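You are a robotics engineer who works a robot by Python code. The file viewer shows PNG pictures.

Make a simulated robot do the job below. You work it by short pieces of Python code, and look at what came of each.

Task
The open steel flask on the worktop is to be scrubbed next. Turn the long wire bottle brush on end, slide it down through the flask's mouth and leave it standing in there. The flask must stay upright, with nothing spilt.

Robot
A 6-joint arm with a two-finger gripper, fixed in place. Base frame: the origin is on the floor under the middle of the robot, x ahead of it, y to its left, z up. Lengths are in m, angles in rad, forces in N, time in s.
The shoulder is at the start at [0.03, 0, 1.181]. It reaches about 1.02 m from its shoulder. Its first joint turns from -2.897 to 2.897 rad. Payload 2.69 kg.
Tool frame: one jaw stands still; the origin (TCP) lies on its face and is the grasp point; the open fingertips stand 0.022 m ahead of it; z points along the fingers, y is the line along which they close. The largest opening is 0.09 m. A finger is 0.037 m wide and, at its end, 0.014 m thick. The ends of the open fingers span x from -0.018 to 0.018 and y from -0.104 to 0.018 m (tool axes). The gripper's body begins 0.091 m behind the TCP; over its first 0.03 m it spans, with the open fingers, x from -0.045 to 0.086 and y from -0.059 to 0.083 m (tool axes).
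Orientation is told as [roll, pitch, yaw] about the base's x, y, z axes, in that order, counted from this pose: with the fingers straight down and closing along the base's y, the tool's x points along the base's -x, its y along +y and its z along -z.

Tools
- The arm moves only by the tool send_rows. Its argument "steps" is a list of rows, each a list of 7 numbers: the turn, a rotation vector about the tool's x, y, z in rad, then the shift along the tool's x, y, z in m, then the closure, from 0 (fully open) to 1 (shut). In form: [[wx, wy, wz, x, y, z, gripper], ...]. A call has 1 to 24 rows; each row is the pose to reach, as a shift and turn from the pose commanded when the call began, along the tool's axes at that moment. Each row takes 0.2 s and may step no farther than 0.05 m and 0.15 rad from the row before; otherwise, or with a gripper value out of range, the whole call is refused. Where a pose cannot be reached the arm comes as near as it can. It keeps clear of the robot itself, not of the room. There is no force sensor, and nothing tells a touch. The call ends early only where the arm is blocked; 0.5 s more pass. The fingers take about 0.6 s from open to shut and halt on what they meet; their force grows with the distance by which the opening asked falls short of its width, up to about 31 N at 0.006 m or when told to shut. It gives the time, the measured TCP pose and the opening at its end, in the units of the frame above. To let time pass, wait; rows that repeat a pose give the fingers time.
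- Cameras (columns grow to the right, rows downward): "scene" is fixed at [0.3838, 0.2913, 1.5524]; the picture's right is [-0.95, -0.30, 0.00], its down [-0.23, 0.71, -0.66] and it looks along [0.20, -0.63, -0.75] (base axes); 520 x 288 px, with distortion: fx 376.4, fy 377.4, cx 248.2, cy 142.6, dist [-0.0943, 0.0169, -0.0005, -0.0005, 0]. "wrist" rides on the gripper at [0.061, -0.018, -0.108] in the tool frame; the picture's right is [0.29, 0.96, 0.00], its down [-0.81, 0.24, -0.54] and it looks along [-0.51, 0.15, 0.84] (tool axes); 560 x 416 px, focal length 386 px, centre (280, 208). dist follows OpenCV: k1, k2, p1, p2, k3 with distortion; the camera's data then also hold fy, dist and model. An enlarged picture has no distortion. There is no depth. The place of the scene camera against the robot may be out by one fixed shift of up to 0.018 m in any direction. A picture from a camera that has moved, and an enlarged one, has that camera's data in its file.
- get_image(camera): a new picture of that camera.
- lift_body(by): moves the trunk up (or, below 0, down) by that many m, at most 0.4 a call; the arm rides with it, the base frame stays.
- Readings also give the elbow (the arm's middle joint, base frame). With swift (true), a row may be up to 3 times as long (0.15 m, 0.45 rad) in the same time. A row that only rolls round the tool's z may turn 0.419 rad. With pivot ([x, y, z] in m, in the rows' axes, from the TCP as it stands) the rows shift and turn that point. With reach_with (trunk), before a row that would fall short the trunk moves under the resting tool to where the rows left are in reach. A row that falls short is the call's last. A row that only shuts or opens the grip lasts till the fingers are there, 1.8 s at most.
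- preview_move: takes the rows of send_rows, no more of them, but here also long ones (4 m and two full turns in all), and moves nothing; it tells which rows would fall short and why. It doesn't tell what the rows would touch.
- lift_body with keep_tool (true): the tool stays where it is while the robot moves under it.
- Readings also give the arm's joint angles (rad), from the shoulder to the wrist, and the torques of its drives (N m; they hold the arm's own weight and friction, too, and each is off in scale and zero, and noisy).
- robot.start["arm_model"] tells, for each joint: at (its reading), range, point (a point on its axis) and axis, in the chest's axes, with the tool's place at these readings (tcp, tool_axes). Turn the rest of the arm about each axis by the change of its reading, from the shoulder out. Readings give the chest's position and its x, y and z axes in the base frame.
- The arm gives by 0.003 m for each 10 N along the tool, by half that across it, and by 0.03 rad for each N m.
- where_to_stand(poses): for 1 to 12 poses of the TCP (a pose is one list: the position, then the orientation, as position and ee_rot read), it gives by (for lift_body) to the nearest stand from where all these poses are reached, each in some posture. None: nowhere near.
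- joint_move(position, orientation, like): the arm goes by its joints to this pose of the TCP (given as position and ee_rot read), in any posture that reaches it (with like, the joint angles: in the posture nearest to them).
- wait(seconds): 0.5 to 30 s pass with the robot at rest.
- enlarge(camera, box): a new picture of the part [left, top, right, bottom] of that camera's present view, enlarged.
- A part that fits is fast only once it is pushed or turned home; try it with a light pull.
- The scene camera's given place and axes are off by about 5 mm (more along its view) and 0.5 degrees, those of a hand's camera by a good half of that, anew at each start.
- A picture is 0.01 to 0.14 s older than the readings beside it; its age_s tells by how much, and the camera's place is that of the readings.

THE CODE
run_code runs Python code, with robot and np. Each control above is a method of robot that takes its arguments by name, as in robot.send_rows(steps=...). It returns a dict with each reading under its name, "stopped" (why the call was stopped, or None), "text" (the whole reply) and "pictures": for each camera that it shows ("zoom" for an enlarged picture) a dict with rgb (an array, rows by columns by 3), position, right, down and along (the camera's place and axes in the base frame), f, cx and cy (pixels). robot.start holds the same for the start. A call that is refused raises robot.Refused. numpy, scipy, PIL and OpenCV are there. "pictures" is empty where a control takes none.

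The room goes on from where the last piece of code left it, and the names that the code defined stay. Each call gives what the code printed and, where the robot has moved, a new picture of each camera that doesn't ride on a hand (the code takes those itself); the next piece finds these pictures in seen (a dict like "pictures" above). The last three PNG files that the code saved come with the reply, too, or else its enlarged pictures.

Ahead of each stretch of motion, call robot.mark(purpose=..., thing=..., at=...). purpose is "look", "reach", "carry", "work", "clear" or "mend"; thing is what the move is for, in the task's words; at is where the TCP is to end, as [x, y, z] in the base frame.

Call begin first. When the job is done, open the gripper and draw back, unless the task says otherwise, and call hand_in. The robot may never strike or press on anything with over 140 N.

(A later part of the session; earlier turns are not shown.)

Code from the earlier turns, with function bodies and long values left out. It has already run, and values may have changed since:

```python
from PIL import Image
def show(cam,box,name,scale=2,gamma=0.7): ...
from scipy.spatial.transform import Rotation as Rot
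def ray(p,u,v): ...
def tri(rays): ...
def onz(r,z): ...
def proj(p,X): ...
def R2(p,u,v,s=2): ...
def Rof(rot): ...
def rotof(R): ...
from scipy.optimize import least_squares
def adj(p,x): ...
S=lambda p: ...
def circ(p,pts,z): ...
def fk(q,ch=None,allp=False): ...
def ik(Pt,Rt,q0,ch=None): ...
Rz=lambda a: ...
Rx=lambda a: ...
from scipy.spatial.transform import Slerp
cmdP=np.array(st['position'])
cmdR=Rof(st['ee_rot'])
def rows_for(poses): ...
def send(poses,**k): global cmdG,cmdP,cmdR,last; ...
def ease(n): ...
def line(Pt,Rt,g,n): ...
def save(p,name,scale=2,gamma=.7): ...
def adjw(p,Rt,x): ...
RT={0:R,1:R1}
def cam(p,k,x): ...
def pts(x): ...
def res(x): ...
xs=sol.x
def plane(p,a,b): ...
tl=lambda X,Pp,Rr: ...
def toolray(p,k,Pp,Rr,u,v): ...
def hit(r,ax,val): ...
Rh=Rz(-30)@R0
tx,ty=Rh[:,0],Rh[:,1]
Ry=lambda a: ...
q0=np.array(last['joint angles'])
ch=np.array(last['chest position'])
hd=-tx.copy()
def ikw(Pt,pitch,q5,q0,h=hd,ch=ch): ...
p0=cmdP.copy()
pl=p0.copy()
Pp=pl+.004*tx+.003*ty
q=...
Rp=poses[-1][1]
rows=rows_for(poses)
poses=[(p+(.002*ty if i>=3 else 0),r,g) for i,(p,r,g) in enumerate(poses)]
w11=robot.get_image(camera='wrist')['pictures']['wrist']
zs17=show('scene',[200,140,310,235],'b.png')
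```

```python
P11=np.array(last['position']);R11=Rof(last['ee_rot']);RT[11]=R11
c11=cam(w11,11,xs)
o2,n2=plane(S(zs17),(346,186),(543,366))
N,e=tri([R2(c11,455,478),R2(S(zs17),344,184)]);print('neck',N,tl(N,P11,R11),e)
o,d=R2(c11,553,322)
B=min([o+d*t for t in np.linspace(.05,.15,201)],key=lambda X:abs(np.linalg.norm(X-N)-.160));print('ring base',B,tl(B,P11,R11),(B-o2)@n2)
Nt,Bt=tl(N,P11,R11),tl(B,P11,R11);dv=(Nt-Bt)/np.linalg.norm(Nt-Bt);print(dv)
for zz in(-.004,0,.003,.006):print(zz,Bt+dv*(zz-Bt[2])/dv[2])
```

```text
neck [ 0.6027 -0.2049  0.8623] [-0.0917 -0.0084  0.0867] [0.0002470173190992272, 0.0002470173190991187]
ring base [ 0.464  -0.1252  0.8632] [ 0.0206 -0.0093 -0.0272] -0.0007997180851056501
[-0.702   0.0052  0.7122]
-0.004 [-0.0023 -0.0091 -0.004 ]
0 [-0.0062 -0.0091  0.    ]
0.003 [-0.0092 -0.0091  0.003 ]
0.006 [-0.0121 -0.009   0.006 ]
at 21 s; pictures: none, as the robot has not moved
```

```python
Pq=cmdP-.006*Rp[:,1]+np.array([0,0,.0035])
robot.mark(purpose='reach',thing='wire bottle brush',at=Pq.tolist())
send([(Pq,Rp,.86),(Pq,Rp,1.)])
w12=robot.get_image(camera='wrist')['pictures']['wrist'];save(w12,'a.png',gamma=.5)
zs18=show('scene',[200,140,310,235],'b.png')
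zq3=show('wrist',[190,90,340,280],'c.png',gamma=.45)
```

```text
t: 21.9
position: [0.4953, -0.1401, 0.8629]
ee_rot: [0.128, -0.786, -0.614]
gripper_width: 0.0041
joint angles: [0.215, 0.887, 0.0, 2.424, 0.192, -0.962, 0.173]
joint torques: [0.5, -23.81, -0.43, 0.54, -0.28, -1.04, -0.03]
elbow: [0.3642, -0.0738, 1.4094]
joints allow a turn about the tool's z of: [2.793, -3.142]
trunk travel left (down, up): [-0.25, 0.29]
chest position: [0.0034, -0.0004, 1.1814]
chest axes: [[1.0, 0.0, -0.0029], [0.0, 1.0, 0.0005], [0.0029, -0.0005, 1.0]]
stopped None cmd [ 0.4949 -0.14    0.861 ] [ 0.1237 -0.7816 -0.6109]
b.png (289, 520, 3) {'position': array([0.3838, 0.2913, 1.5524]), 'right': array([-0.9526, -0.3043,  0.    ]), 'down': array([-0.2283,  0.7145, -0.6613]), 'along': array([ 0.2012, -0.6299, -0.7501]), 'f': 1136.9, 'cx': 239.1, 'cy': 7.8, 'age_s': 0.12}
c.png (416, 560, 3) {'position': array([ 0.3806, -0.0979,  0.8938]), 'right': array([ 0.3126,  0.9427, -0.1171]), 'down': array([0.2429, 0.0399, 0.9692]), 'along': array([ 0.9183, -0.3315, -0.2165]), 'f': 845.7, 'cx': 312.8, 'cy': 258.4, 'age_s': 0.125}
at 22 s; pictures: scene, a.png, b.png, c.png
```

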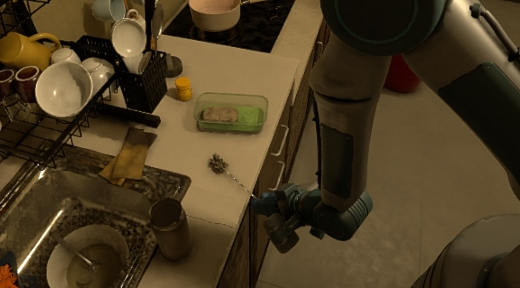

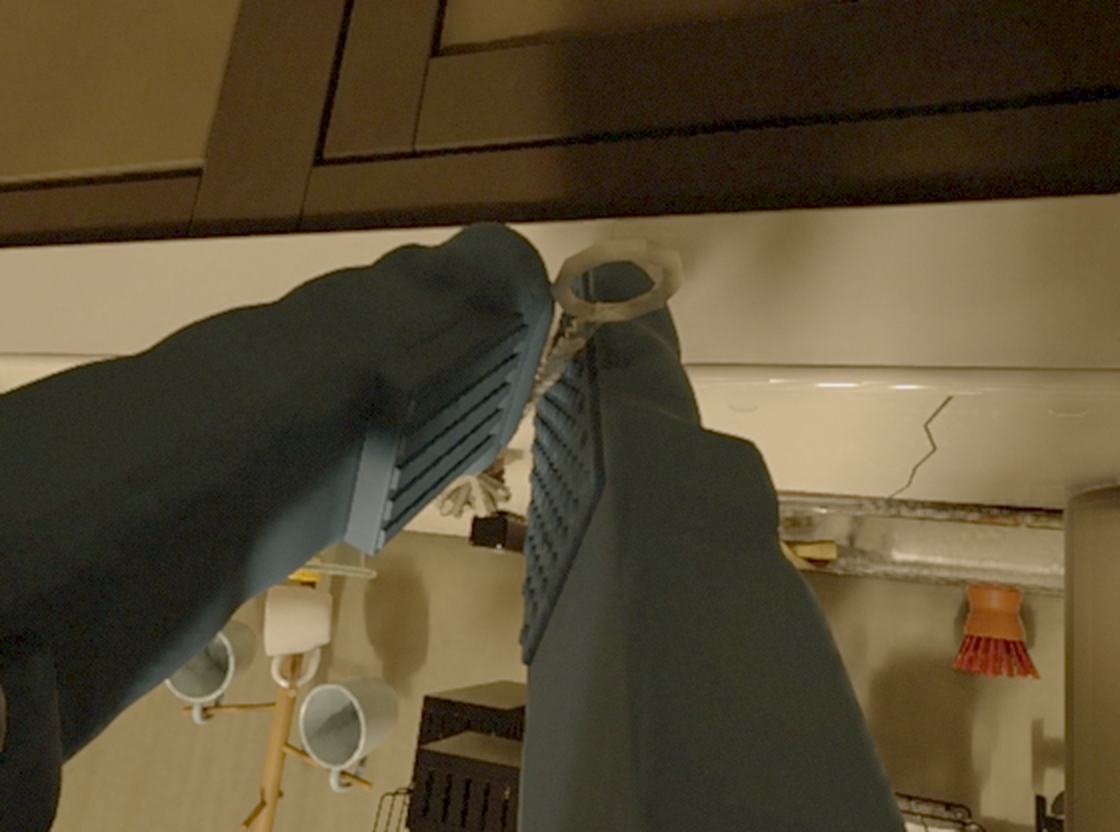

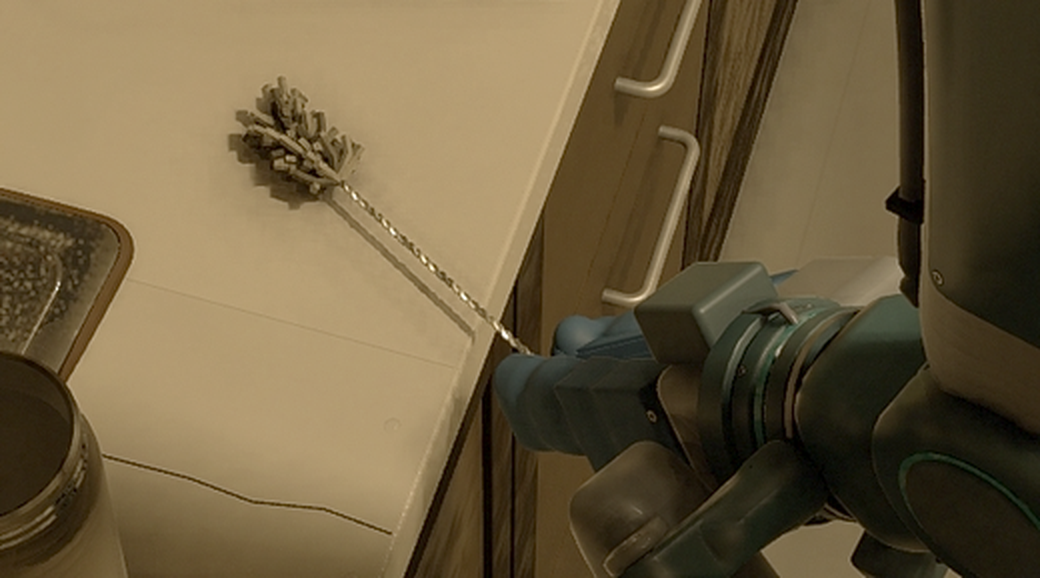

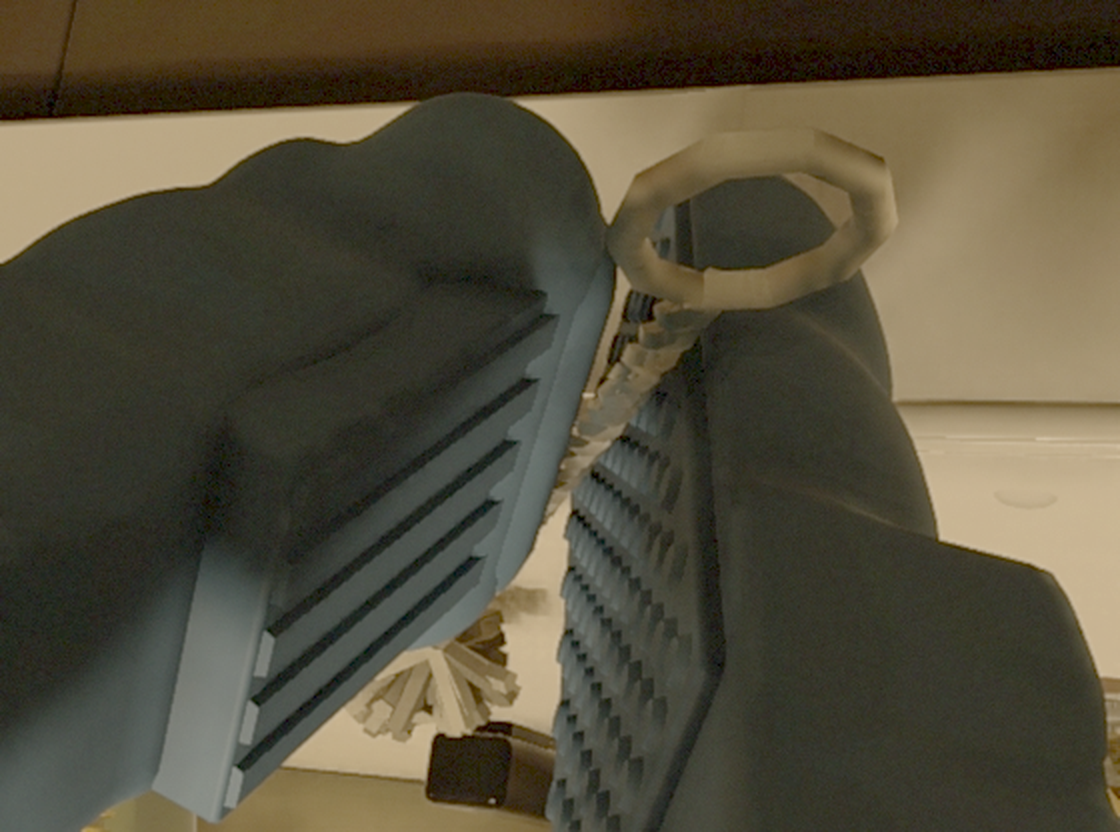

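```python
P12=np.array(last['position']);R12=Rof(last['ee_rot']);RT[12]=R12
c12=cam(w12,12,xs)
N,e=tri([R2(cam(zq3,12,xs),437,648),R2(S(zs18),344,183)]);print('neck',N,tl(N,P12,R12),e)
s0=S(robot.start['pictures']['scene'])
for n,uv in(('rack corner',(118,74)),('rack edge',(45,155)),('basket',(165,55)),('mug',(130,35))):
    print(n,[onz(ray(s0,*uv),zz) for zz in(.9,1.0,1.1)])
qs=np.array(last['joint angles'])
FL=np.array([.638,.001])
Lb=.186
def path(q5f,n=20):
    out=[];q=qs;tip0=cmdP+Lb*hd
    for s in np.arange(1,n+1)/n:
        a=np.radians(90*min(1,(.6*s+.4*(3*s*s-2*s**3))))
        h=np.cos(a)*hd+np.sin(a)*np.array([0,0,-1.])
        k=np.clip((s-.3)/.7,0,1);k=3*k*k-2*k**3
        m=np.clip(s/.85,0,1);m=.15*m+.85*(3*m*m-2*m**3)*m**.5
        tip=np.r_[tip0[:2]+(FL-tip0[:2])*k,tip0[2]+(1.015-tip0[2])*m]
        q5=qs[4]+(q5f-qs[4])*np.clip((s-.35)/.65,0,1)-qs[4]*np.sin(np.pi*min(1,s/.7))*0
        q,r,e=ikw(tip-Lb*h,45,q5,q,h=h);out.append((tip-Lb*h,r,q,tip,e))
    return out
for q5f in(.6,.8,1.0):
    o=path(q5f);p,r,q,tip,e=o[-1];print(q5f,'psi',np.degrees(np.arctan2(r[1,2],r[0,2])),q,e,'down',ik(p-[0,0,.16],r,q,ch)[0])
o=path(.85)
for i,(p,r,q,tip,e) in enumerate(o):print(i,p,tip,q,round(e,4),round(Rot.from_matrix((o[i-1][1] if i else cmdR).T@r).magnitude(),3))
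```

```text
neck [ 0.603  -0.2049  0.8622] [-0.0881 -0.0023  0.0897] [0.00029203321965077264, 0.00029203321965088204]
rack corner [array([ 1.003 , -0.4072,  0.9   ]), array([ 0.909 , -0.3013,  1.    ]), array([ 0.8149, -0.1954,  1.1   ])]
rack edge [array([ 1.0107, -0.0896,  0.9   ]), array([ 0.9155, -0.0321,  1.    ]), array([0.8203, 0.0253, 1.1   ])]
basket [array([ 0.9144, -0.5291,  0.9   ]), array([ 0.8338, -0.4046,  1.    ]), array([ 0.7533, -0.2802,  1.1   ])]
mug [array([ 1.0743, -0.5966,  0.9   ]), array([ 0.9694, -0.4618,  1.    ]), array([ 0.8645, -0.3271,  1.1   ])]
0.6 psi 117.25380255953712 [0.2139 0.8351 0.     0.9894 0.6    1.8317 0.8835] 1.769249490646274e-06 down [0.2139 0.9875 0.     1.1369 0.577  1.5817 0.7159]
0.8 psi 82.56453697701342 [0.2763 0.5783 0.     1.4526 0.8    1.3474 1.1407] 1.7692494908461142e-06 down [0.2763 0.7781 0.     1.5684 0.881  1.1357 0.8927]
1.0 psi 49.12964906043315 [0.249  0.3618 0.     1.8072 1.     0.8502 1.388 ] 1.7692494908461142e-06 down [0.249  0.6079 0.     1.9195 1.3397 0.7069 0.9163]
0 [ 0.4951 -0.1401  0.8723] [ 0.656  -0.233   0.8627] [ 0.2232  0.835   0.      2.4128  0.192  -0.8414  0.1531] 0.0 0.052
1 [ 0.4959 -0.1406  0.8862] [ 0.656  -0.233   0.8654] [ 0.2329  0.7656  0.      2.4051  0.192  -0.7059  0.138 ] 0.0 0.06
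2 [ 0.4975 -0.1415  0.9028] [ 0.656  -0.233   0.8696] [ 0.2459  0.6921  0.      2.3867  0.192  -0.5485  0.1228] 0.0 0.068
3 [ 0.5001 -0.143   0.922 ] [ 0.656  -0.233   0.8753] [ 0.2621  0.6201  0.      2.3546  0.192  -0.3724  0.1098] 0.0 0.075
4 [ 0.5038 -0.1451  0.9435] [ 0.656  -0.233   0.8826] [ 0.2812  0.5555  0.      2.3064  0.192  -0.1821  0.1013] 0.0 0.081
5 [ 0.5088 -0.148   0.9669] [ 0.656  -0.233   0.8914] [0.302  0.5041 0.     2.2409 0.192  0.0171 0.0992] 0.0 0.086
6 [ 0.5149 -0.1483  0.9918] [ 0.6557 -0.2296  0.9015] [0.3167 0.4676 0.     2.1625 0.192  0.2176 0.1121] 0.0 0.091
7 [ 0.5219 -0.1432  1.0175] [ 0.655  -0.22    0.9128] [0.3283 0.4444 0.     2.08   0.2426 0.4089 0.1062] 0.0 0.104
8 [ 0.5298 -0.1337  1.0436] [ 0.6539 -0.2054  0.925 ] [0.336  0.4332 0.     1.9959 0.2932 0.5881 0.131 ] 0.0 0.117
9 [ 0.5385 -0.1208  1.0694] [ 0.6524 -0.1866  0.9379] [0.339  0.4319 0.     1.913  0.3438 0.7515 0.1831] 0.0 0.125
10 [ 0.5481 -0.1055  1.0944] [ 0.6508 -0.1648  0.9511] [0.3371 0.4379 0.     1.8335 0.3945 0.8964 0.2576] 0.0 0.129
11 [ 0.5582 -0.0885  1.118 ] [ 0.6489 -0.1409  0.9643] [0.3307 0.4491 0.     1.759  0.4451 1.0214 0.3488] 0.0 0.129
12 [ 0.5688 -0.0709  1.1397] [ 0.647  -0.116   0.9771] [0.3206 0.4638 0.     1.6905 0.4957 1.1262 0.4513] 0.0 0.126
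13 [ 0.5796 -0.0533  1.159 ] [ 0.6451 -0.0911  0.989 ] [0.3085 0.4806 0.     1.6288 0.5463 1.2112 0.5602] 0.0 0.122
14 [ 0.5905 -0.0368  1.1754] [ 0.6433 -0.0672  0.9996] [0.296  0.4982 0.     1.5754 0.5969 1.2762 0.6716] 0.0 0.118
15 [ 0.6011 -0.022   1.1885] [ 0.6416 -0.0454  1.0085] [0.285  0.5148 0.     1.5328 0.6475 1.3204 0.7824] 0.0 0.116
16 [ 0.6114 -0.01    1.198 ] [ 0.6401 -0.0266  1.015 ] [0.2769 0.528  0.     1.5048 0.6982 1.3414 0.891 ] 0.0 0.117
17 [ 0.621  -0.0016  1.1998] [ 0.639 -0.012  1.015] [0.2728 0.5394 0.     1.4988 0.7488 1.3322 0.9896] 0.0 0.12
18 [0.6299 0.0024 1.2008] [ 0.6383 -0.0024  1.015 ] [0.2739 0.5381 0.     1.513  0.7994 1.2963 1.0909] 0.0 0.135
19 [0.638 0.001 1.201] [0.638 0.001 1.015] [0.2794 0.52   0.     1.5518 0.85   1.2262 1.1995] 0.0 0.161
at 22 s; pictures: none, as the robot has not moved
```

```python
o=path(.8,n=21)
poses=[(p,r,1.) for p,r,q,tip,e in o]
print(robot.preview_move(steps=[[float(a) for a in r] for r in rows_for(poses)])['text'])
robot.mark(purpose='carry',thing='wire bottle brush',at=poses[-1][0].tolist())
send(poses[:8]);print(o[7][2],o[7][3])
w13=robot.get_image(camera='wrist')['pictures']['wrist'];save(w13,'a.png',gamma=.6)
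zs19=show('scene',[180,100,320,220],'b.png')
```

```text
every row is in reach
t: 24.1
position: [0.5195, -0.1452, 1.0096]
ee_rot: [0.147, -0.211, -0.644]
gripper_width: 0.0041
joint angles: [0.326, 0.44, 0.0, 2.114, 0.225, 0.346, 0.099]
joint torques: [-0.73, -22.86, -0.71, -7.14, -0.24, -0.35, 0.0]
elbow: [0.2279, -0.0665, 1.5313]
joints allow a turn about the tool's z of: [2.793, -3.142]
trunk travel left (down, up): [-0.25, 0.29]
chest position: [0.0032, -0.0007, 1.1814]
chest axes: [[1.0, 0.0, -0.0027], [0.0, 1.0, 0.0008], [0.0027, -0.0008, 1.0]]
stopped None cmd [ 0.5191 -0.1457  1.0077] [ 0.1469 -0.2135 -0.6463]
[0.324  0.4518 0.     2.1116 0.221  0.3374 0.1067] [ 0.6553 -0.2243  0.9084]
b.png (289, 520, 3) {'position': array([0.3838, 0.2913, 1.5524]), 'right': array([-0.9526, -0.3043,  0.    ]), 'down': array([-0.2283,  0.7145, -0.6613]), 'along': array([ 0.2012, -0.6299, -0.7501]), 'f': 902.7, 'cx': 255.5, 'cy': 102.2, 'age_s': 0.115}
at 24 s; pictures: scene, a.png, b.png
```

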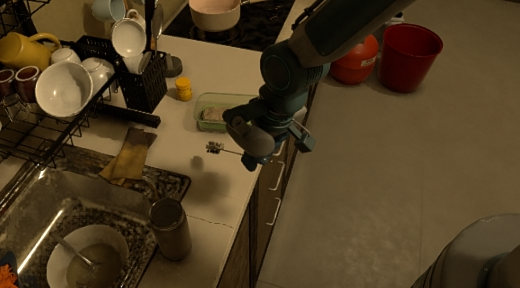

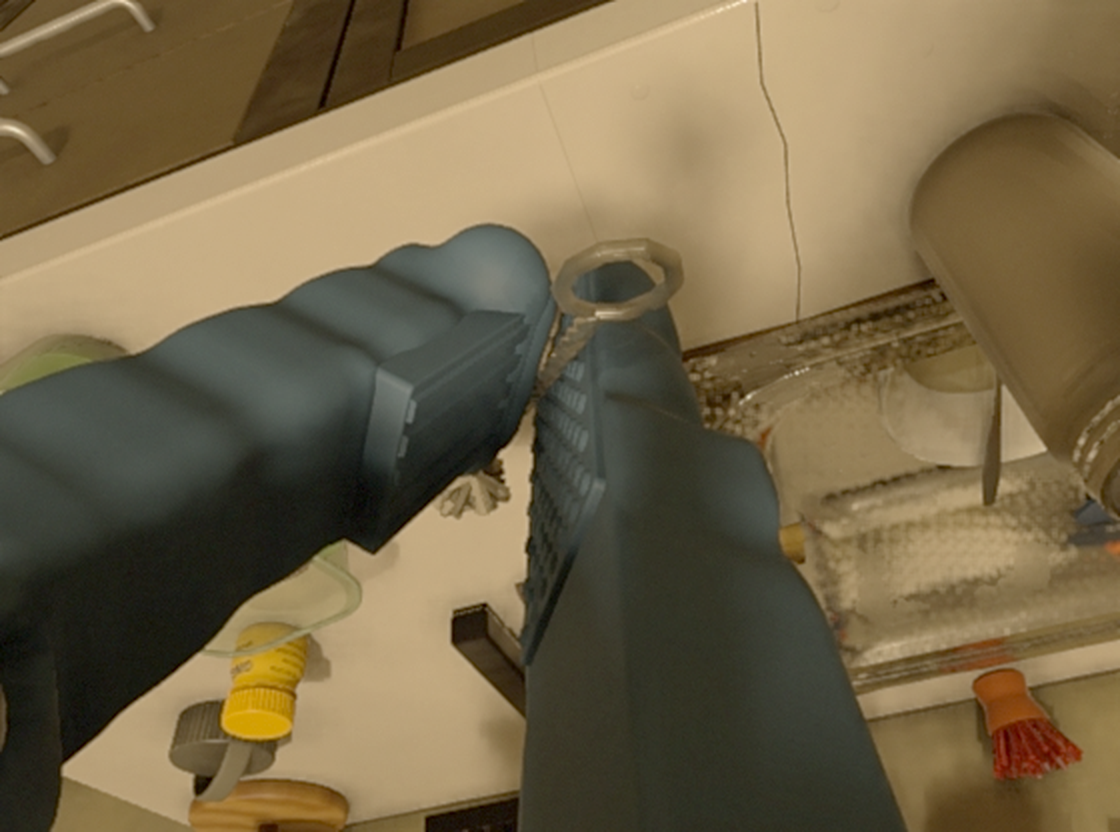

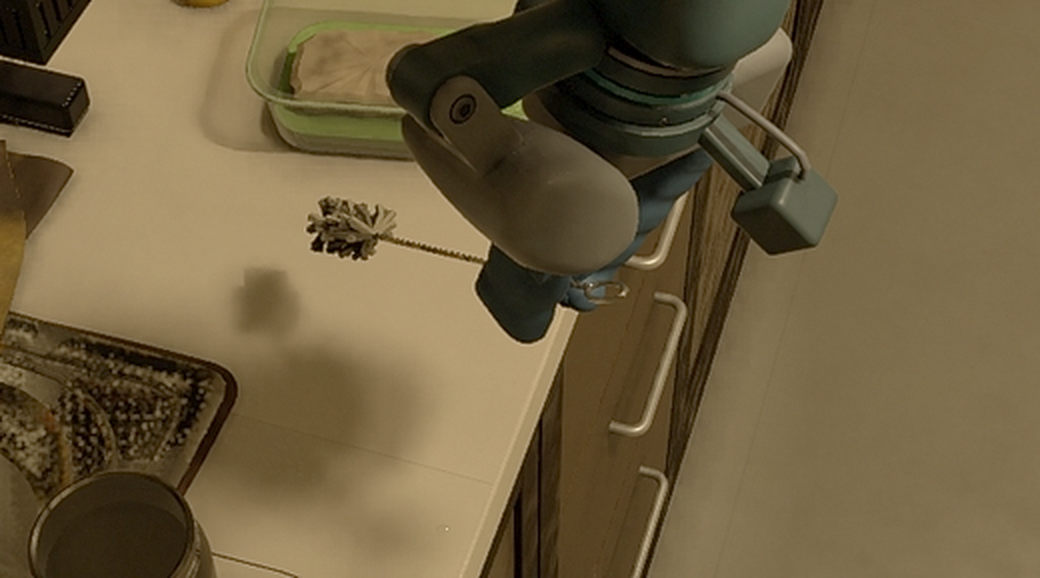

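```python
rest=poses[8:]
pa,ra,_=rest[-2];pb,rb,_=rest[-1]
sl=Slerp([0,1],Rot.from_matrix([ra,rb]))
rest=rest[:-1]+[(pa+(pb-pa)*.7,sl(.7).as_matrix(),1.),rest[-1]]
print([round(Rot.from_matrix(a[1].T@b[1]).magnitude(),3) for a,b in zip([poses[7]]+rest,rest)])
robot.mark(purpose='carry',thing='wire bottle brush',at=pb.tolist())
send(rest)
w14=robot.get_image(camera='wrist')['pictures']['wrist'];save(w14,'a.png',gamma=.6)
zs20=show('scene',[90,110,230,265],'b.png')
```

```text
[0.105, 0.113, 0.118, 0.119, 0.117, 0.113, 0.109, 0.104, 0.101, 0.1, 0.102, 0.112, 0.092, 0.039]
t: 27.4
position: [0.6376, 0.0019, 1.2036]
ee_rot: [0.003, 0.786, -1.7]
gripper_width: 0.0041
joint angles: [0.278, 0.564, 0.0, 1.463, 0.801, 1.346, 1.14]
joint torques: [-0.02, -29.3, -0.36, -9.52, 0.99, 0.4, -0.08]
elbow: [0.2686, -0.0682, 1.5021]
joints allow a turn about the tool's z of: [1.745, -4.014]
trunk travel left (down, up): [-0.25, 0.29]
chest position: [0.004, -0.0006, 1.1814]
chest axes: [[1.0, 0.0, -0.0034], [0.0, 1.0, 0.0007], [0.0034, -0.0007, 1.0]]
stopped None cmd [0.638 0.001 1.201] [ 0.      0.7854 -1.7006]
b.png (289, 520, 3) {'position': array([0.3838, 0.2913, 1.5524]), 'right': array([-0.9526, -0.3043,  0.    ]), 'down': array([-0.2283,  0.7145, -0.6613]), 'along': array([ 0.2012, -0.6299, -0.7501]), 'f': 686.0, 'cx': 424.6, 'cy': 60.2, 'age_s': 0.126}
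at 27 s; pictures: scene, a.png, b.png
```

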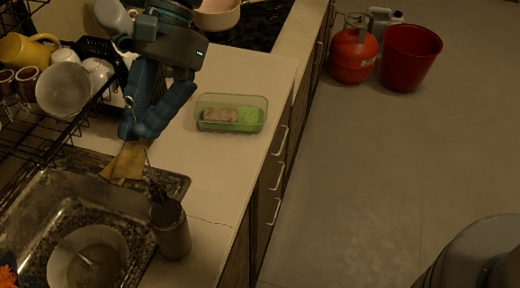

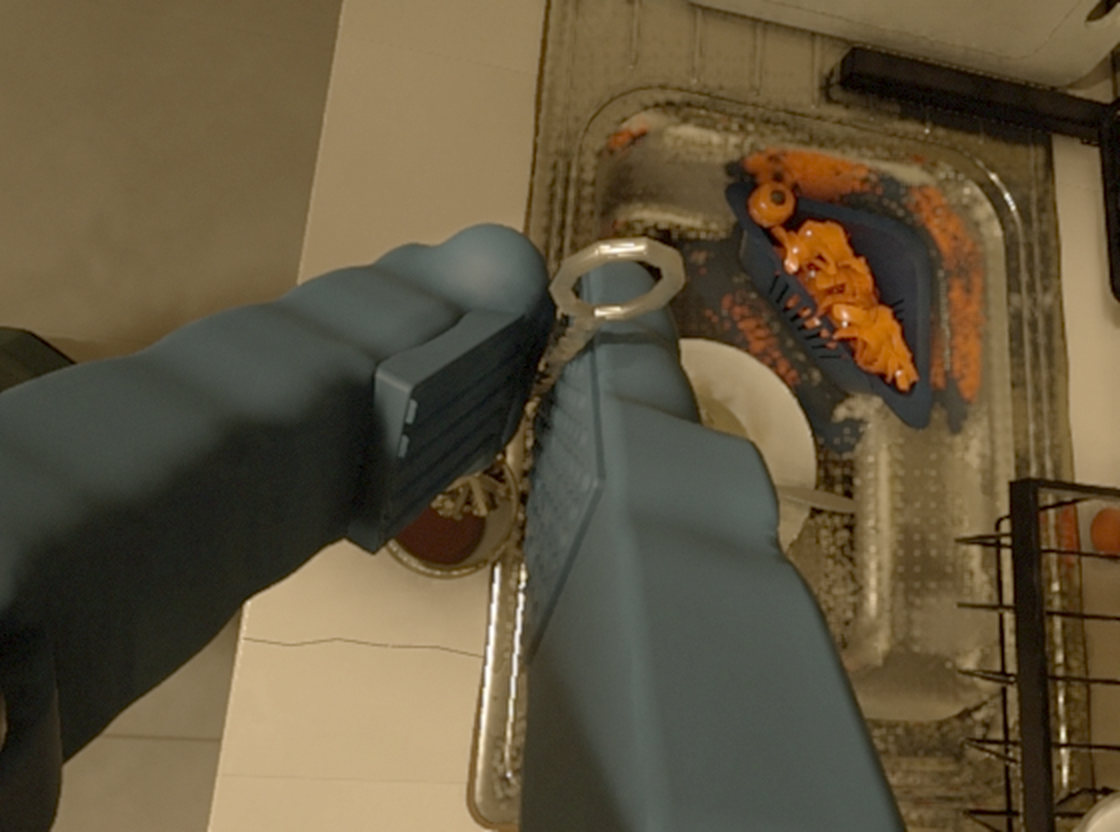

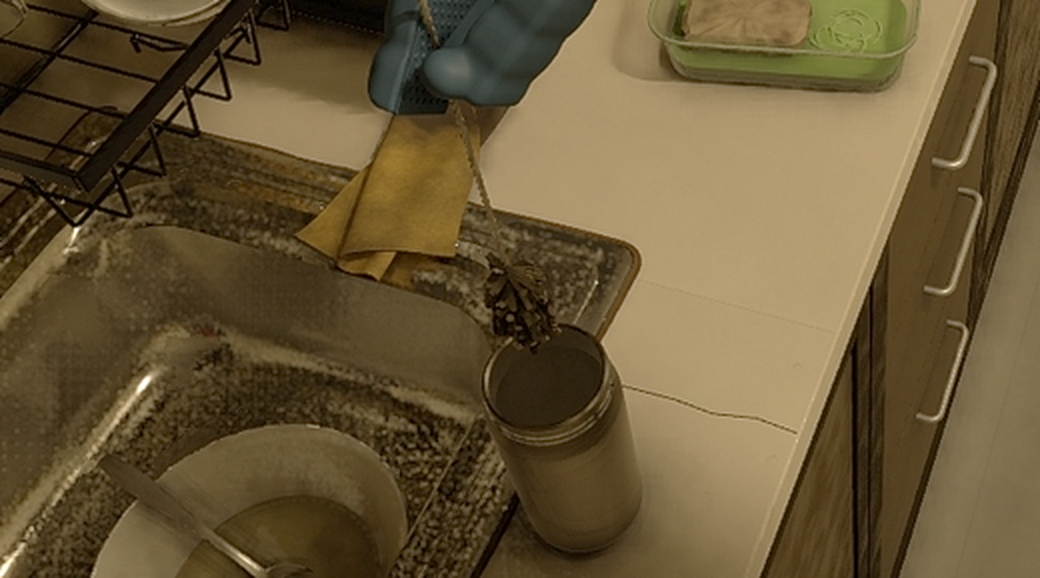

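```python
P14=np.array(last['position']);R14=Rof(last['ee_rot']);RT[14]=R14
zm=show('wrist',[180,210,280,300],'a.png',gamma=.5)
zn=show('scene',[135,165,200,230],'b.png',gamma=.5)
```

```text
a.png (416, 560, 3) {'position': array([ 0.6148, -0.0306,  1.3226]), 'right': array([0.9761, 0.0757, 0.2039]), 'down': array([ 0.1158, -0.9745, -0.1922]), 'along': array([ 0.1841,  0.2113, -0.96  ]), 'f': 1785.5, 'cx': 511.1, 'cy': -9.2, 'age_s': 0.131}
b.png (289, 520, 3) {'position': array([0.3838, 0.2913, 1.5524]), 'right': array([-0.9526, -0.3043,  0.    ]), 'down': array([-0.2283,  0.7145, -0.6613]), 'along': array([ 0.2012, -0.6299, -0.7501]), 'f': 1646.9, 'cx': 616.5, 'cy': -98.0, 'age_s': 0.126}
at 27 s; pictures: a.png, b.png
```

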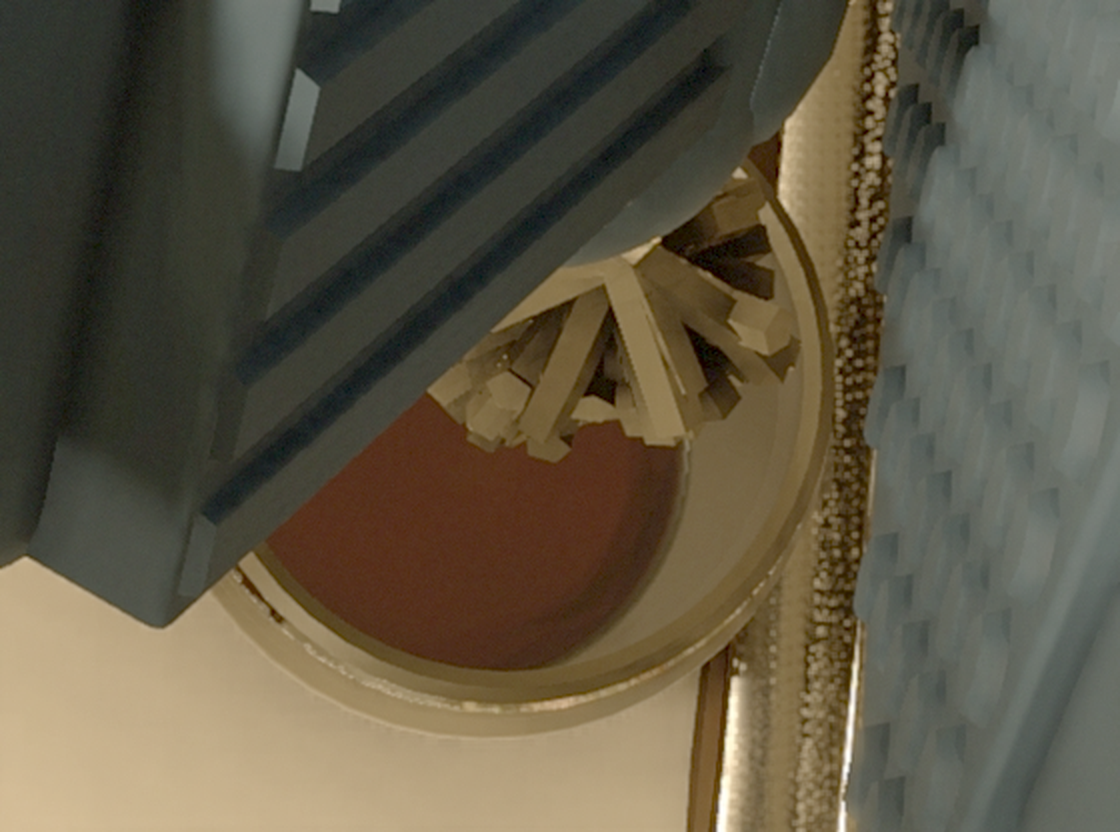

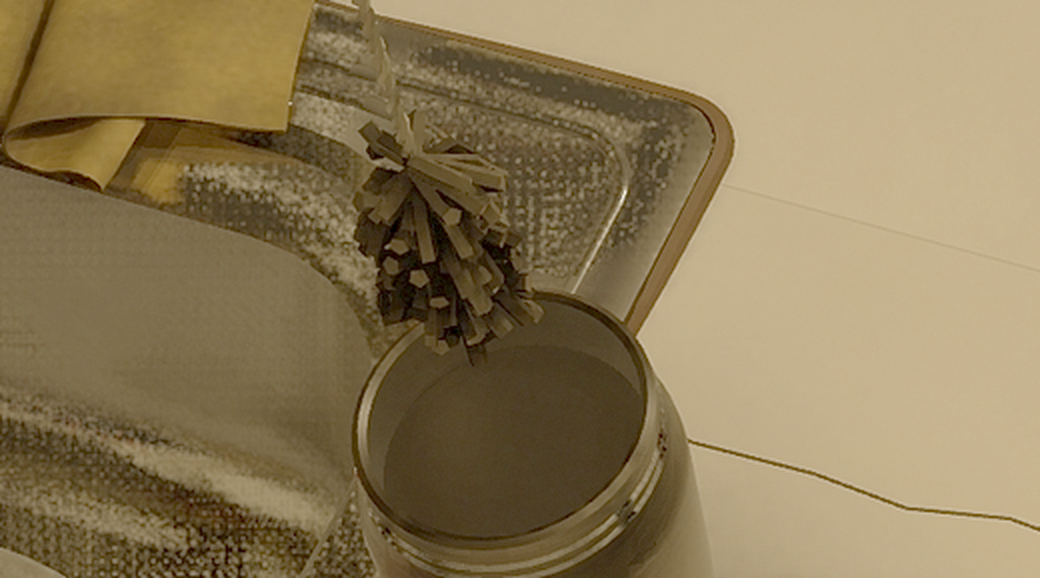

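```python
cm=cam(zm,14,xs);cn=S(zn)
rw=[(258,555),(330,622),(420,668),(510,683),(600,668),(700,618),(780,535),(818,440),(825,350),(805,265),(758,175)]
rs=[(357,440),(372,380),(410,337),(560,296),(610,316),(641,355),(650,400),(635,455),(590,508),(530,538),(465,545),(400,525),(367,485)]
def f(x):
    r=[]
    for c,pp in((cm,rw),(cn,rs)):
        r+=[np.linalg.norm(onz(R2(c,*a),x[2])[:2]-x[:2])-x[3] for a in pp]
    return r
s=least_squares(f,[.638,0,.98,.029]);RIM=s.x;print('rim',RIM,np.abs(s.fun).max())
print('wrist only',circ(cm,rw,RIM[2]),'scene only',circ(cn,rs,RIM[2]))
N,e=tri([R2(cm,622,262),R2(cn,411,160)]);print('neck',N,tl(N,P14,R14),e)
hdw=R14@np.array([-.702,0,.712]);print(hdw,'tip',N+.06*hdw)
o_,d_=R2(cn,478,335);print('tip seen',min([o_+d_*t for t in np.linspace(.5,.9,801)],key=lambda X:np.linalg.norm(np.cross(X-N,hdw))))
liq=[(688,445),(680,510),(650,575),(600,632),(550,665)]
for zz in(.85,.86,.87,.88,.9):print(zz,[round(float(np.linalg.norm(onz(R2(cm,*a),zz)[:2]-RIM[:2])),4) for a in liq])
```

```text
rim [0.6344 0.0017 0.9852 0.029 ] 0.0006719891561157779
wrist only (array([0.6348, 0.0016, 0.0288]), np.float64(0.00023182923128445276)) scene only (array([0.6343, 0.0017, 0.0291]), np.float64(0.0005778341485702422))
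neck [0.6364 0.0015 1.0711] [-0.0942 -0.0014  0.0933] [0.0003183751599372672, 0.0003183751599373507]
[ 0.0031  0.0073 -0.9998] tip [0.6366 0.002  1.0111]
tip seen [0.6352 0.0007 1.0127]
0.85 [0.0315, 0.0311, 0.0305, 0.03, 0.0297]
0.86 [0.0303, 0.0302, 0.0298, 0.0295, 0.0295]
0.87 [0.0292, 0.0292, 0.0291, 0.0291, 0.0292]
0.88 [0.028, 0.0283, 0.0284, 0.0287, 0.029]
0.9 [0.0258, 0.0265, 0.0271, 0.0279, 0.0286]
at 27 s; pictures: none, as the robot has not moved
```

```python
Rf=cmdR.copy();p0=cmdP.copy()
Pin=p0+np.array([-.0015,0,-.159])
robot.mark(purpose='carry',thing='wire bottle brush',at=Pin.tolist())
fr=[.05,.14,.25,.37,.49,.61,.72,.82,.90,.955,.985,1.]
send([(np.r_[Pin[:2],p0[2]+(Pin[2]-p0[2])*s],Rf,1.) for s in fr])
w15=robot.get_image(camera='wrist')['pictures']['wrist'];save(w15,'a.png',gamma=.6)
zs21=show('scene',[110,140,220,265],'b.png',gamma=.55)
```

```text
t: 30.3
position: [0.637, 0.0001, 1.0443]
ee_rot: [0.004, 0.785, -1.7]
gripper_width: 0.0041
joint angles: [0.278, 0.757, 0.0, 1.588, 0.883, 1.133, 0.888]
joint torques: [-0.56, -30.34, -0.24, -8.3, 0.64, 0.64, 0.01]
elbow: [0.3259, -0.0855, 1.4499]
joints allow a turn about the tool's z of: [2.094, -3.84]
trunk travel left (down, up): [-0.25, 0.29]
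chest position: [0.0042, -0.0007, 1.1814]
chest axes: [[1.0, 0.0, -0.0035], [0.0, 1.0, 0.0008], [0.0035, -0.0008, 1.0]]
stopped None cmd [0.6365 0.001  1.042 ] [ 0.      0.7854 -1.7006]
b.png (289, 520, 3) {'position': array([0.3838, 0.2913, 1.5524]), 'right': array([-0.9526, -0.3043,  0.    ]), 'down': array([-0.2283,  0.7145, -0.6613]), 'along': array([ 0.2012, -0.6299, -0.7501]), 'f': 852.1, 'cx': 451.8, 'cy': 5.8, 'age_s': 0.12}
at 30 s; pictures: scene, a.png, b.png
```

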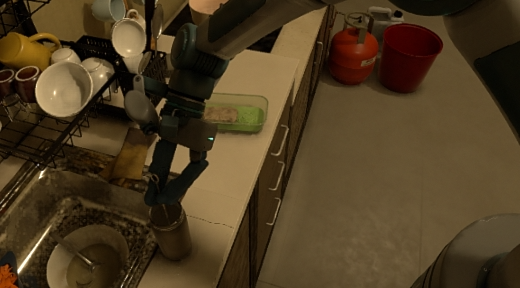

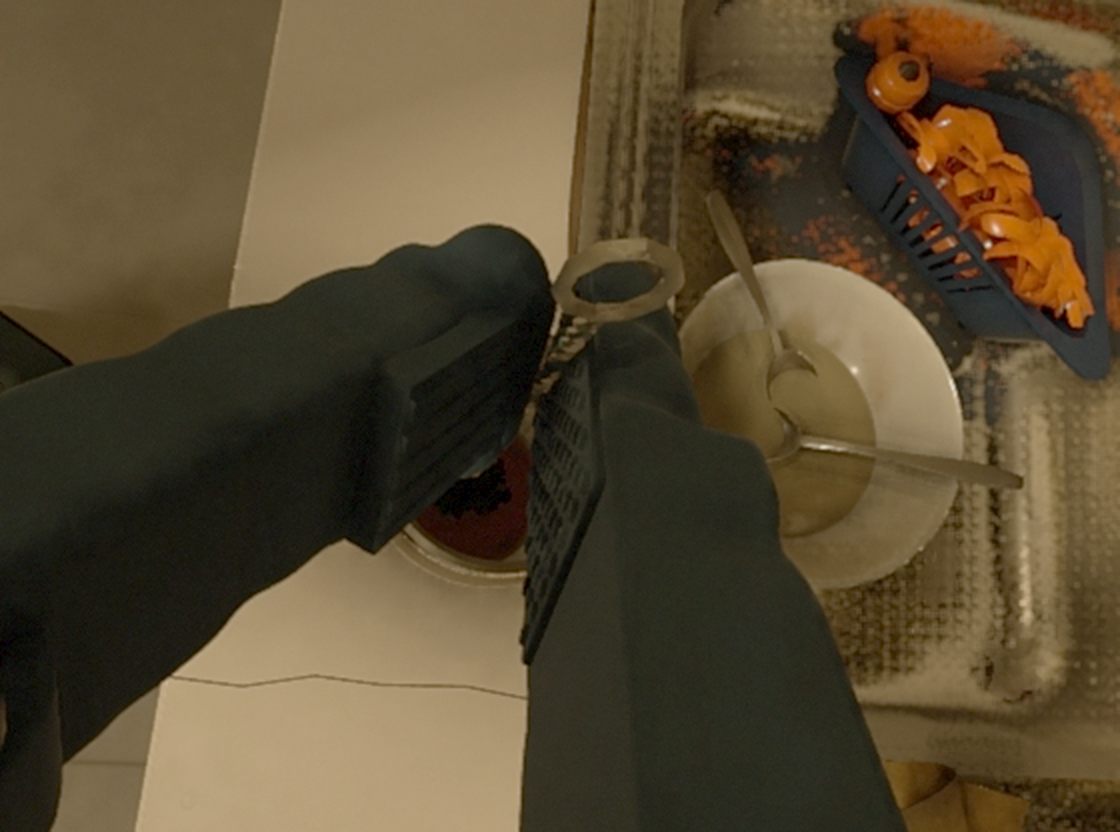

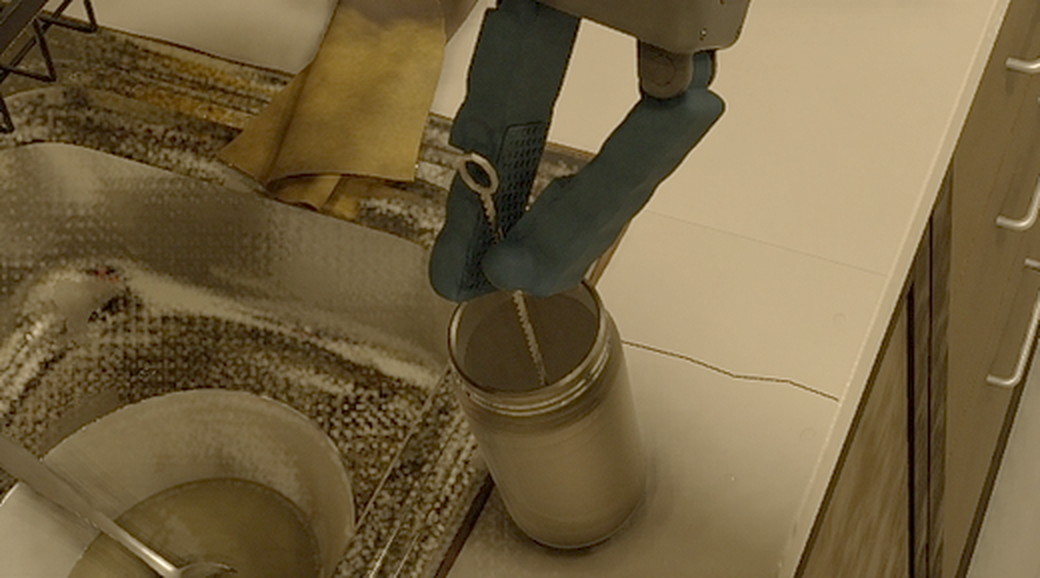

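```python
p0=cmdP+np.array([0,0,-.004]);fy,fz=Rf[:,1],Rf[:,2]
robot.mark(purpose='carry',thing='wire bottle brush',at=p0.tolist())
send([(p0,Rf,1.)])
pend=p0+.012*fy-.14*fz+np.array([-.02,0,.02])
robot.mark(purpose='clear',thing='wire bottle brush',at=pend.tolist())
send([(p0+.002*fy,Rf,.75),(p0+.008*fy,Rf,.55),(p0+.012*fy-.006*fz,Rf,.4),(p0+.012*fy-.022*fz,Rf,.25),(p0+.012*fy-.045*fz,Rf,.1),(p0+.012*fy-.072*fz,Rf,0.),
      (p0+.012*fy-.10*fz+np.array([-.005,0,.005]),Rf,0.),(p0+.012*fy-.125*fz+np.array([-.013,0,.013]),Rf,0.),(pend,Rf,0.)])
w16=robot.get_image(camera='wrist')['pictures']['wrist'];save(w16,'a.png',gamma=.6)
zs22=show('scene',[110,140,220,265],'b.png',gamma=.55)
```

```text
t: 30.8
position: [0.6362, 0.0016, 1.0417]
ee_rot: [0.004, 0.785, -1.7]
gripper_width: 0.0041
joint angles: [0.278, 0.764, 0.0, 1.587, 0.885, 1.129, 0.883]
joint torques: [0.02, -30.85, -0.75, -7.54, 0.62, 0.77, -0.01]
elbow: [0.3259, -0.0855, 1.4512]
joints allow a turn about the tool's z of: [2.094, -3.84]
trunk travel left (down, up): [-0.25, 0.29]
chest position: [0.0051, -0.0007, 1.1807]
chest axes: [[1.0, 0.0, -0.0036], [0.0, 1.0, 0.0008], [0.0036, -0.0008, 1.0]]
stopped None cmd [0.6365 0.001  1.038 ] [ 0.      0.7854 -1.7006]
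t: 33.1
position: [0.6155, -0.0998, 1.1585]
ee_rot: [-0.004, 0.787, -1.703]
gripper_width: 0.0899
joint angles: [0.442, 0.644, 0.0, 1.45, 0.752, 1.405, 0.99]
joint torques: [-0.42, -29.64, -1.02, -9.5, 0.64, 0.74, 0.08]
elbow: [0.2798, -0.1199, 1.4811]
joints allow a turn about the tool's z of: [1.92, -4.014]
trunk travel left (down, up): [-0.25, 0.29]
chest position: [0.0046, -0.0012, 1.1807]
chest axes: [[1.0, 0.0001, -0.0032], [-0.0001, 1.0, 0.0012], [0.0032, -0.0012, 1.0]]
stopped None cmd [ 0.6156 -0.0987  1.157 ] [ 0.      0.7854 -1.7006]
b.png (289, 520, 3) {'position': array([0.3838, 0.2913, 1.5524]), 'right': array([-0.9526, -0.3043,  0.    ]), 'down': array([-0.2283,  0.7145, -0.6613]), 'along': array([ 0.2012, -0.6299, -0.7501]), 'f': 852.1, 'cx': 451.8, 'cy': 5.8, 'age_s': 0.115}
at 33 s; pictures: scene, a.png, b.png
```

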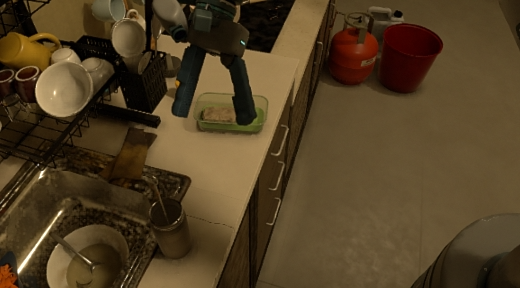

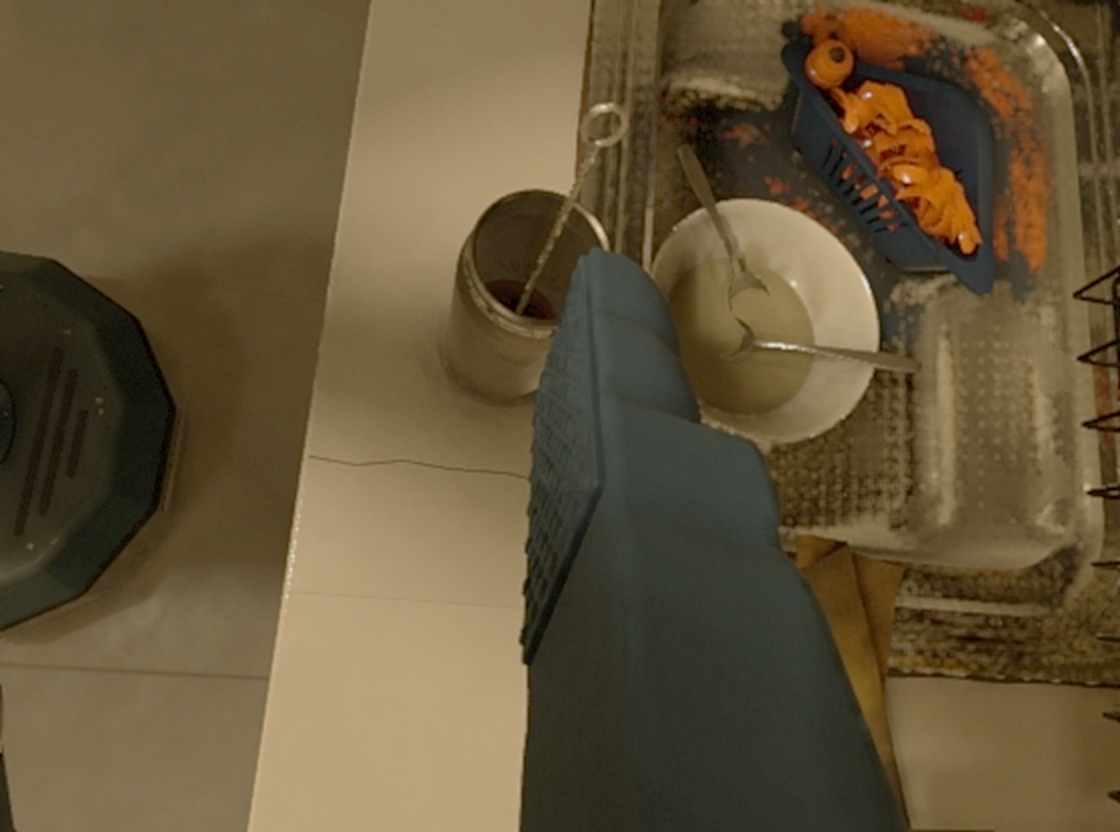

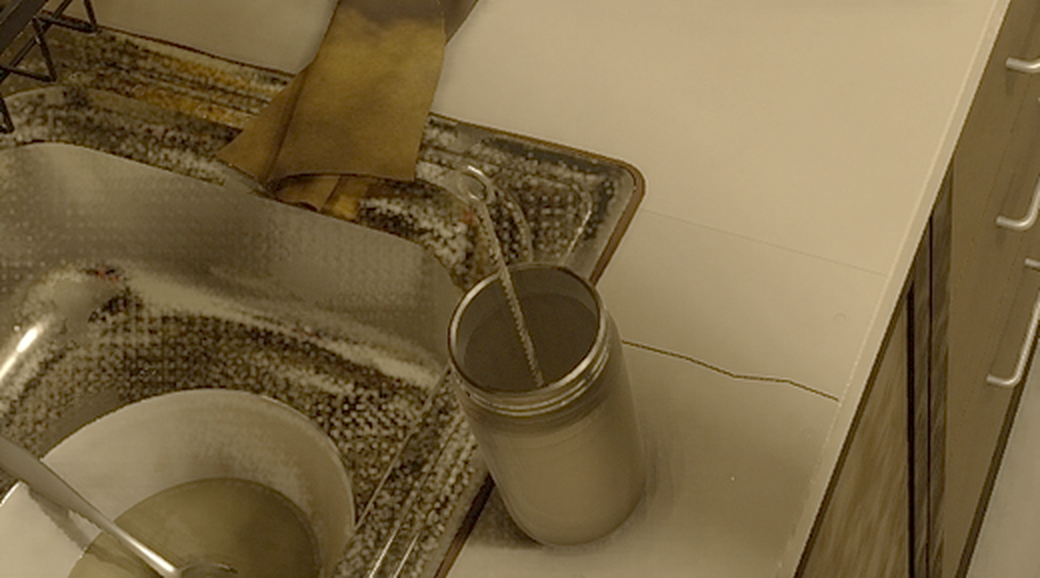

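```python
P16=np.array(last['position']);RT[16]=Rof(last['ee_rot'])
X,e=tri([R2(cam(w16,16,xs),605,124),R2(S(zs22),475,185)]);print('ring centre',X,e,'tip z about',X[2]-.231)
sn=robot.get_image(camera='scene')['pictures']['scene']
Image.fromarray(np.vstack([robot.start['pictures']['scene']['rgb'][:, :330],sn['rgb'][:, :330]])).resize((825,1440),Image.LANCZOS).save('a.png')
zf2=show('scene',[125,165,215,265],'b.png',gamma=.55)
```

```text
ring centre [0.637  0.0018 1.0779] [0.0004860566492217461, 0.0004860566492219545] tip z about 0.8468954164478323
b.png (289, 520, 3) {'position': array([0.3838, 0.2913, 1.5524]), 'right': array([-0.9526, -0.3043,  0.    ]), 'down': array([-0.2283,  0.7145, -0.6613]), 'along': array([ 0.2012, -0.6299, -0.7501]), 'f': 1063.4, 'cx': 484.4, 'cy': -63.3, 'age_s': 0.115}
at 33 s; pictures: a.png, b.png
```

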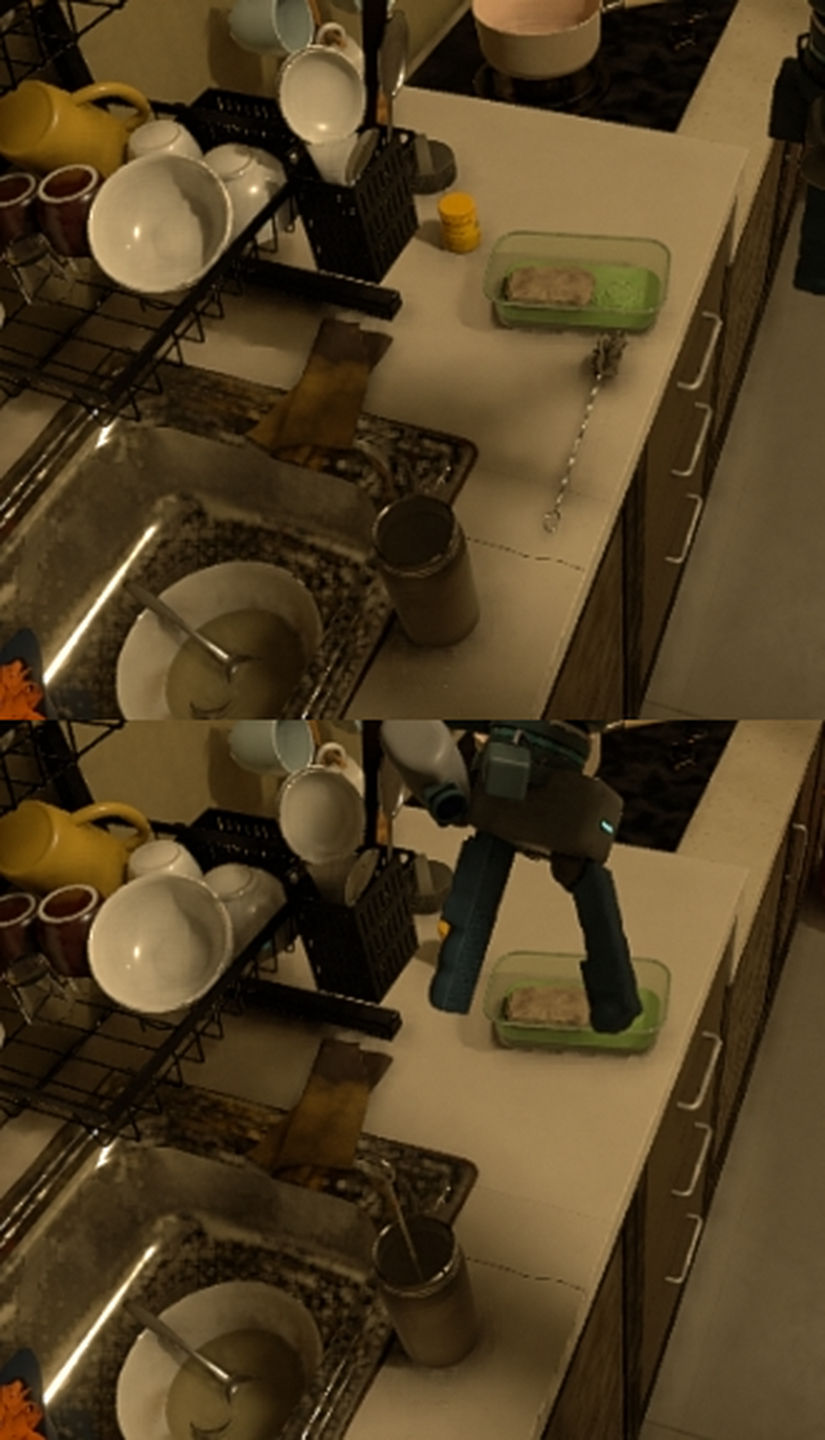

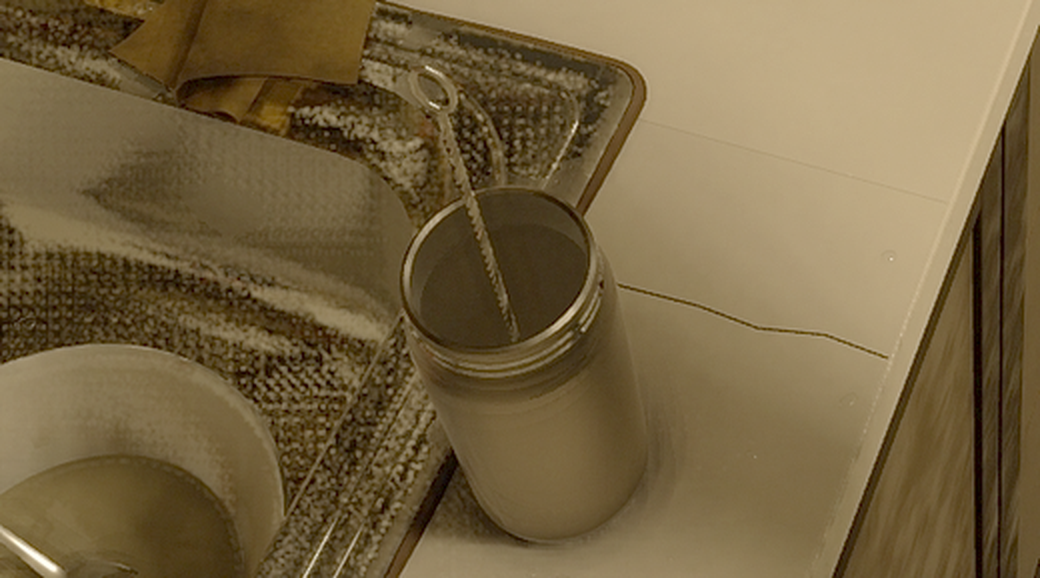

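Request:
hand_in()

```text
Handed in.
```

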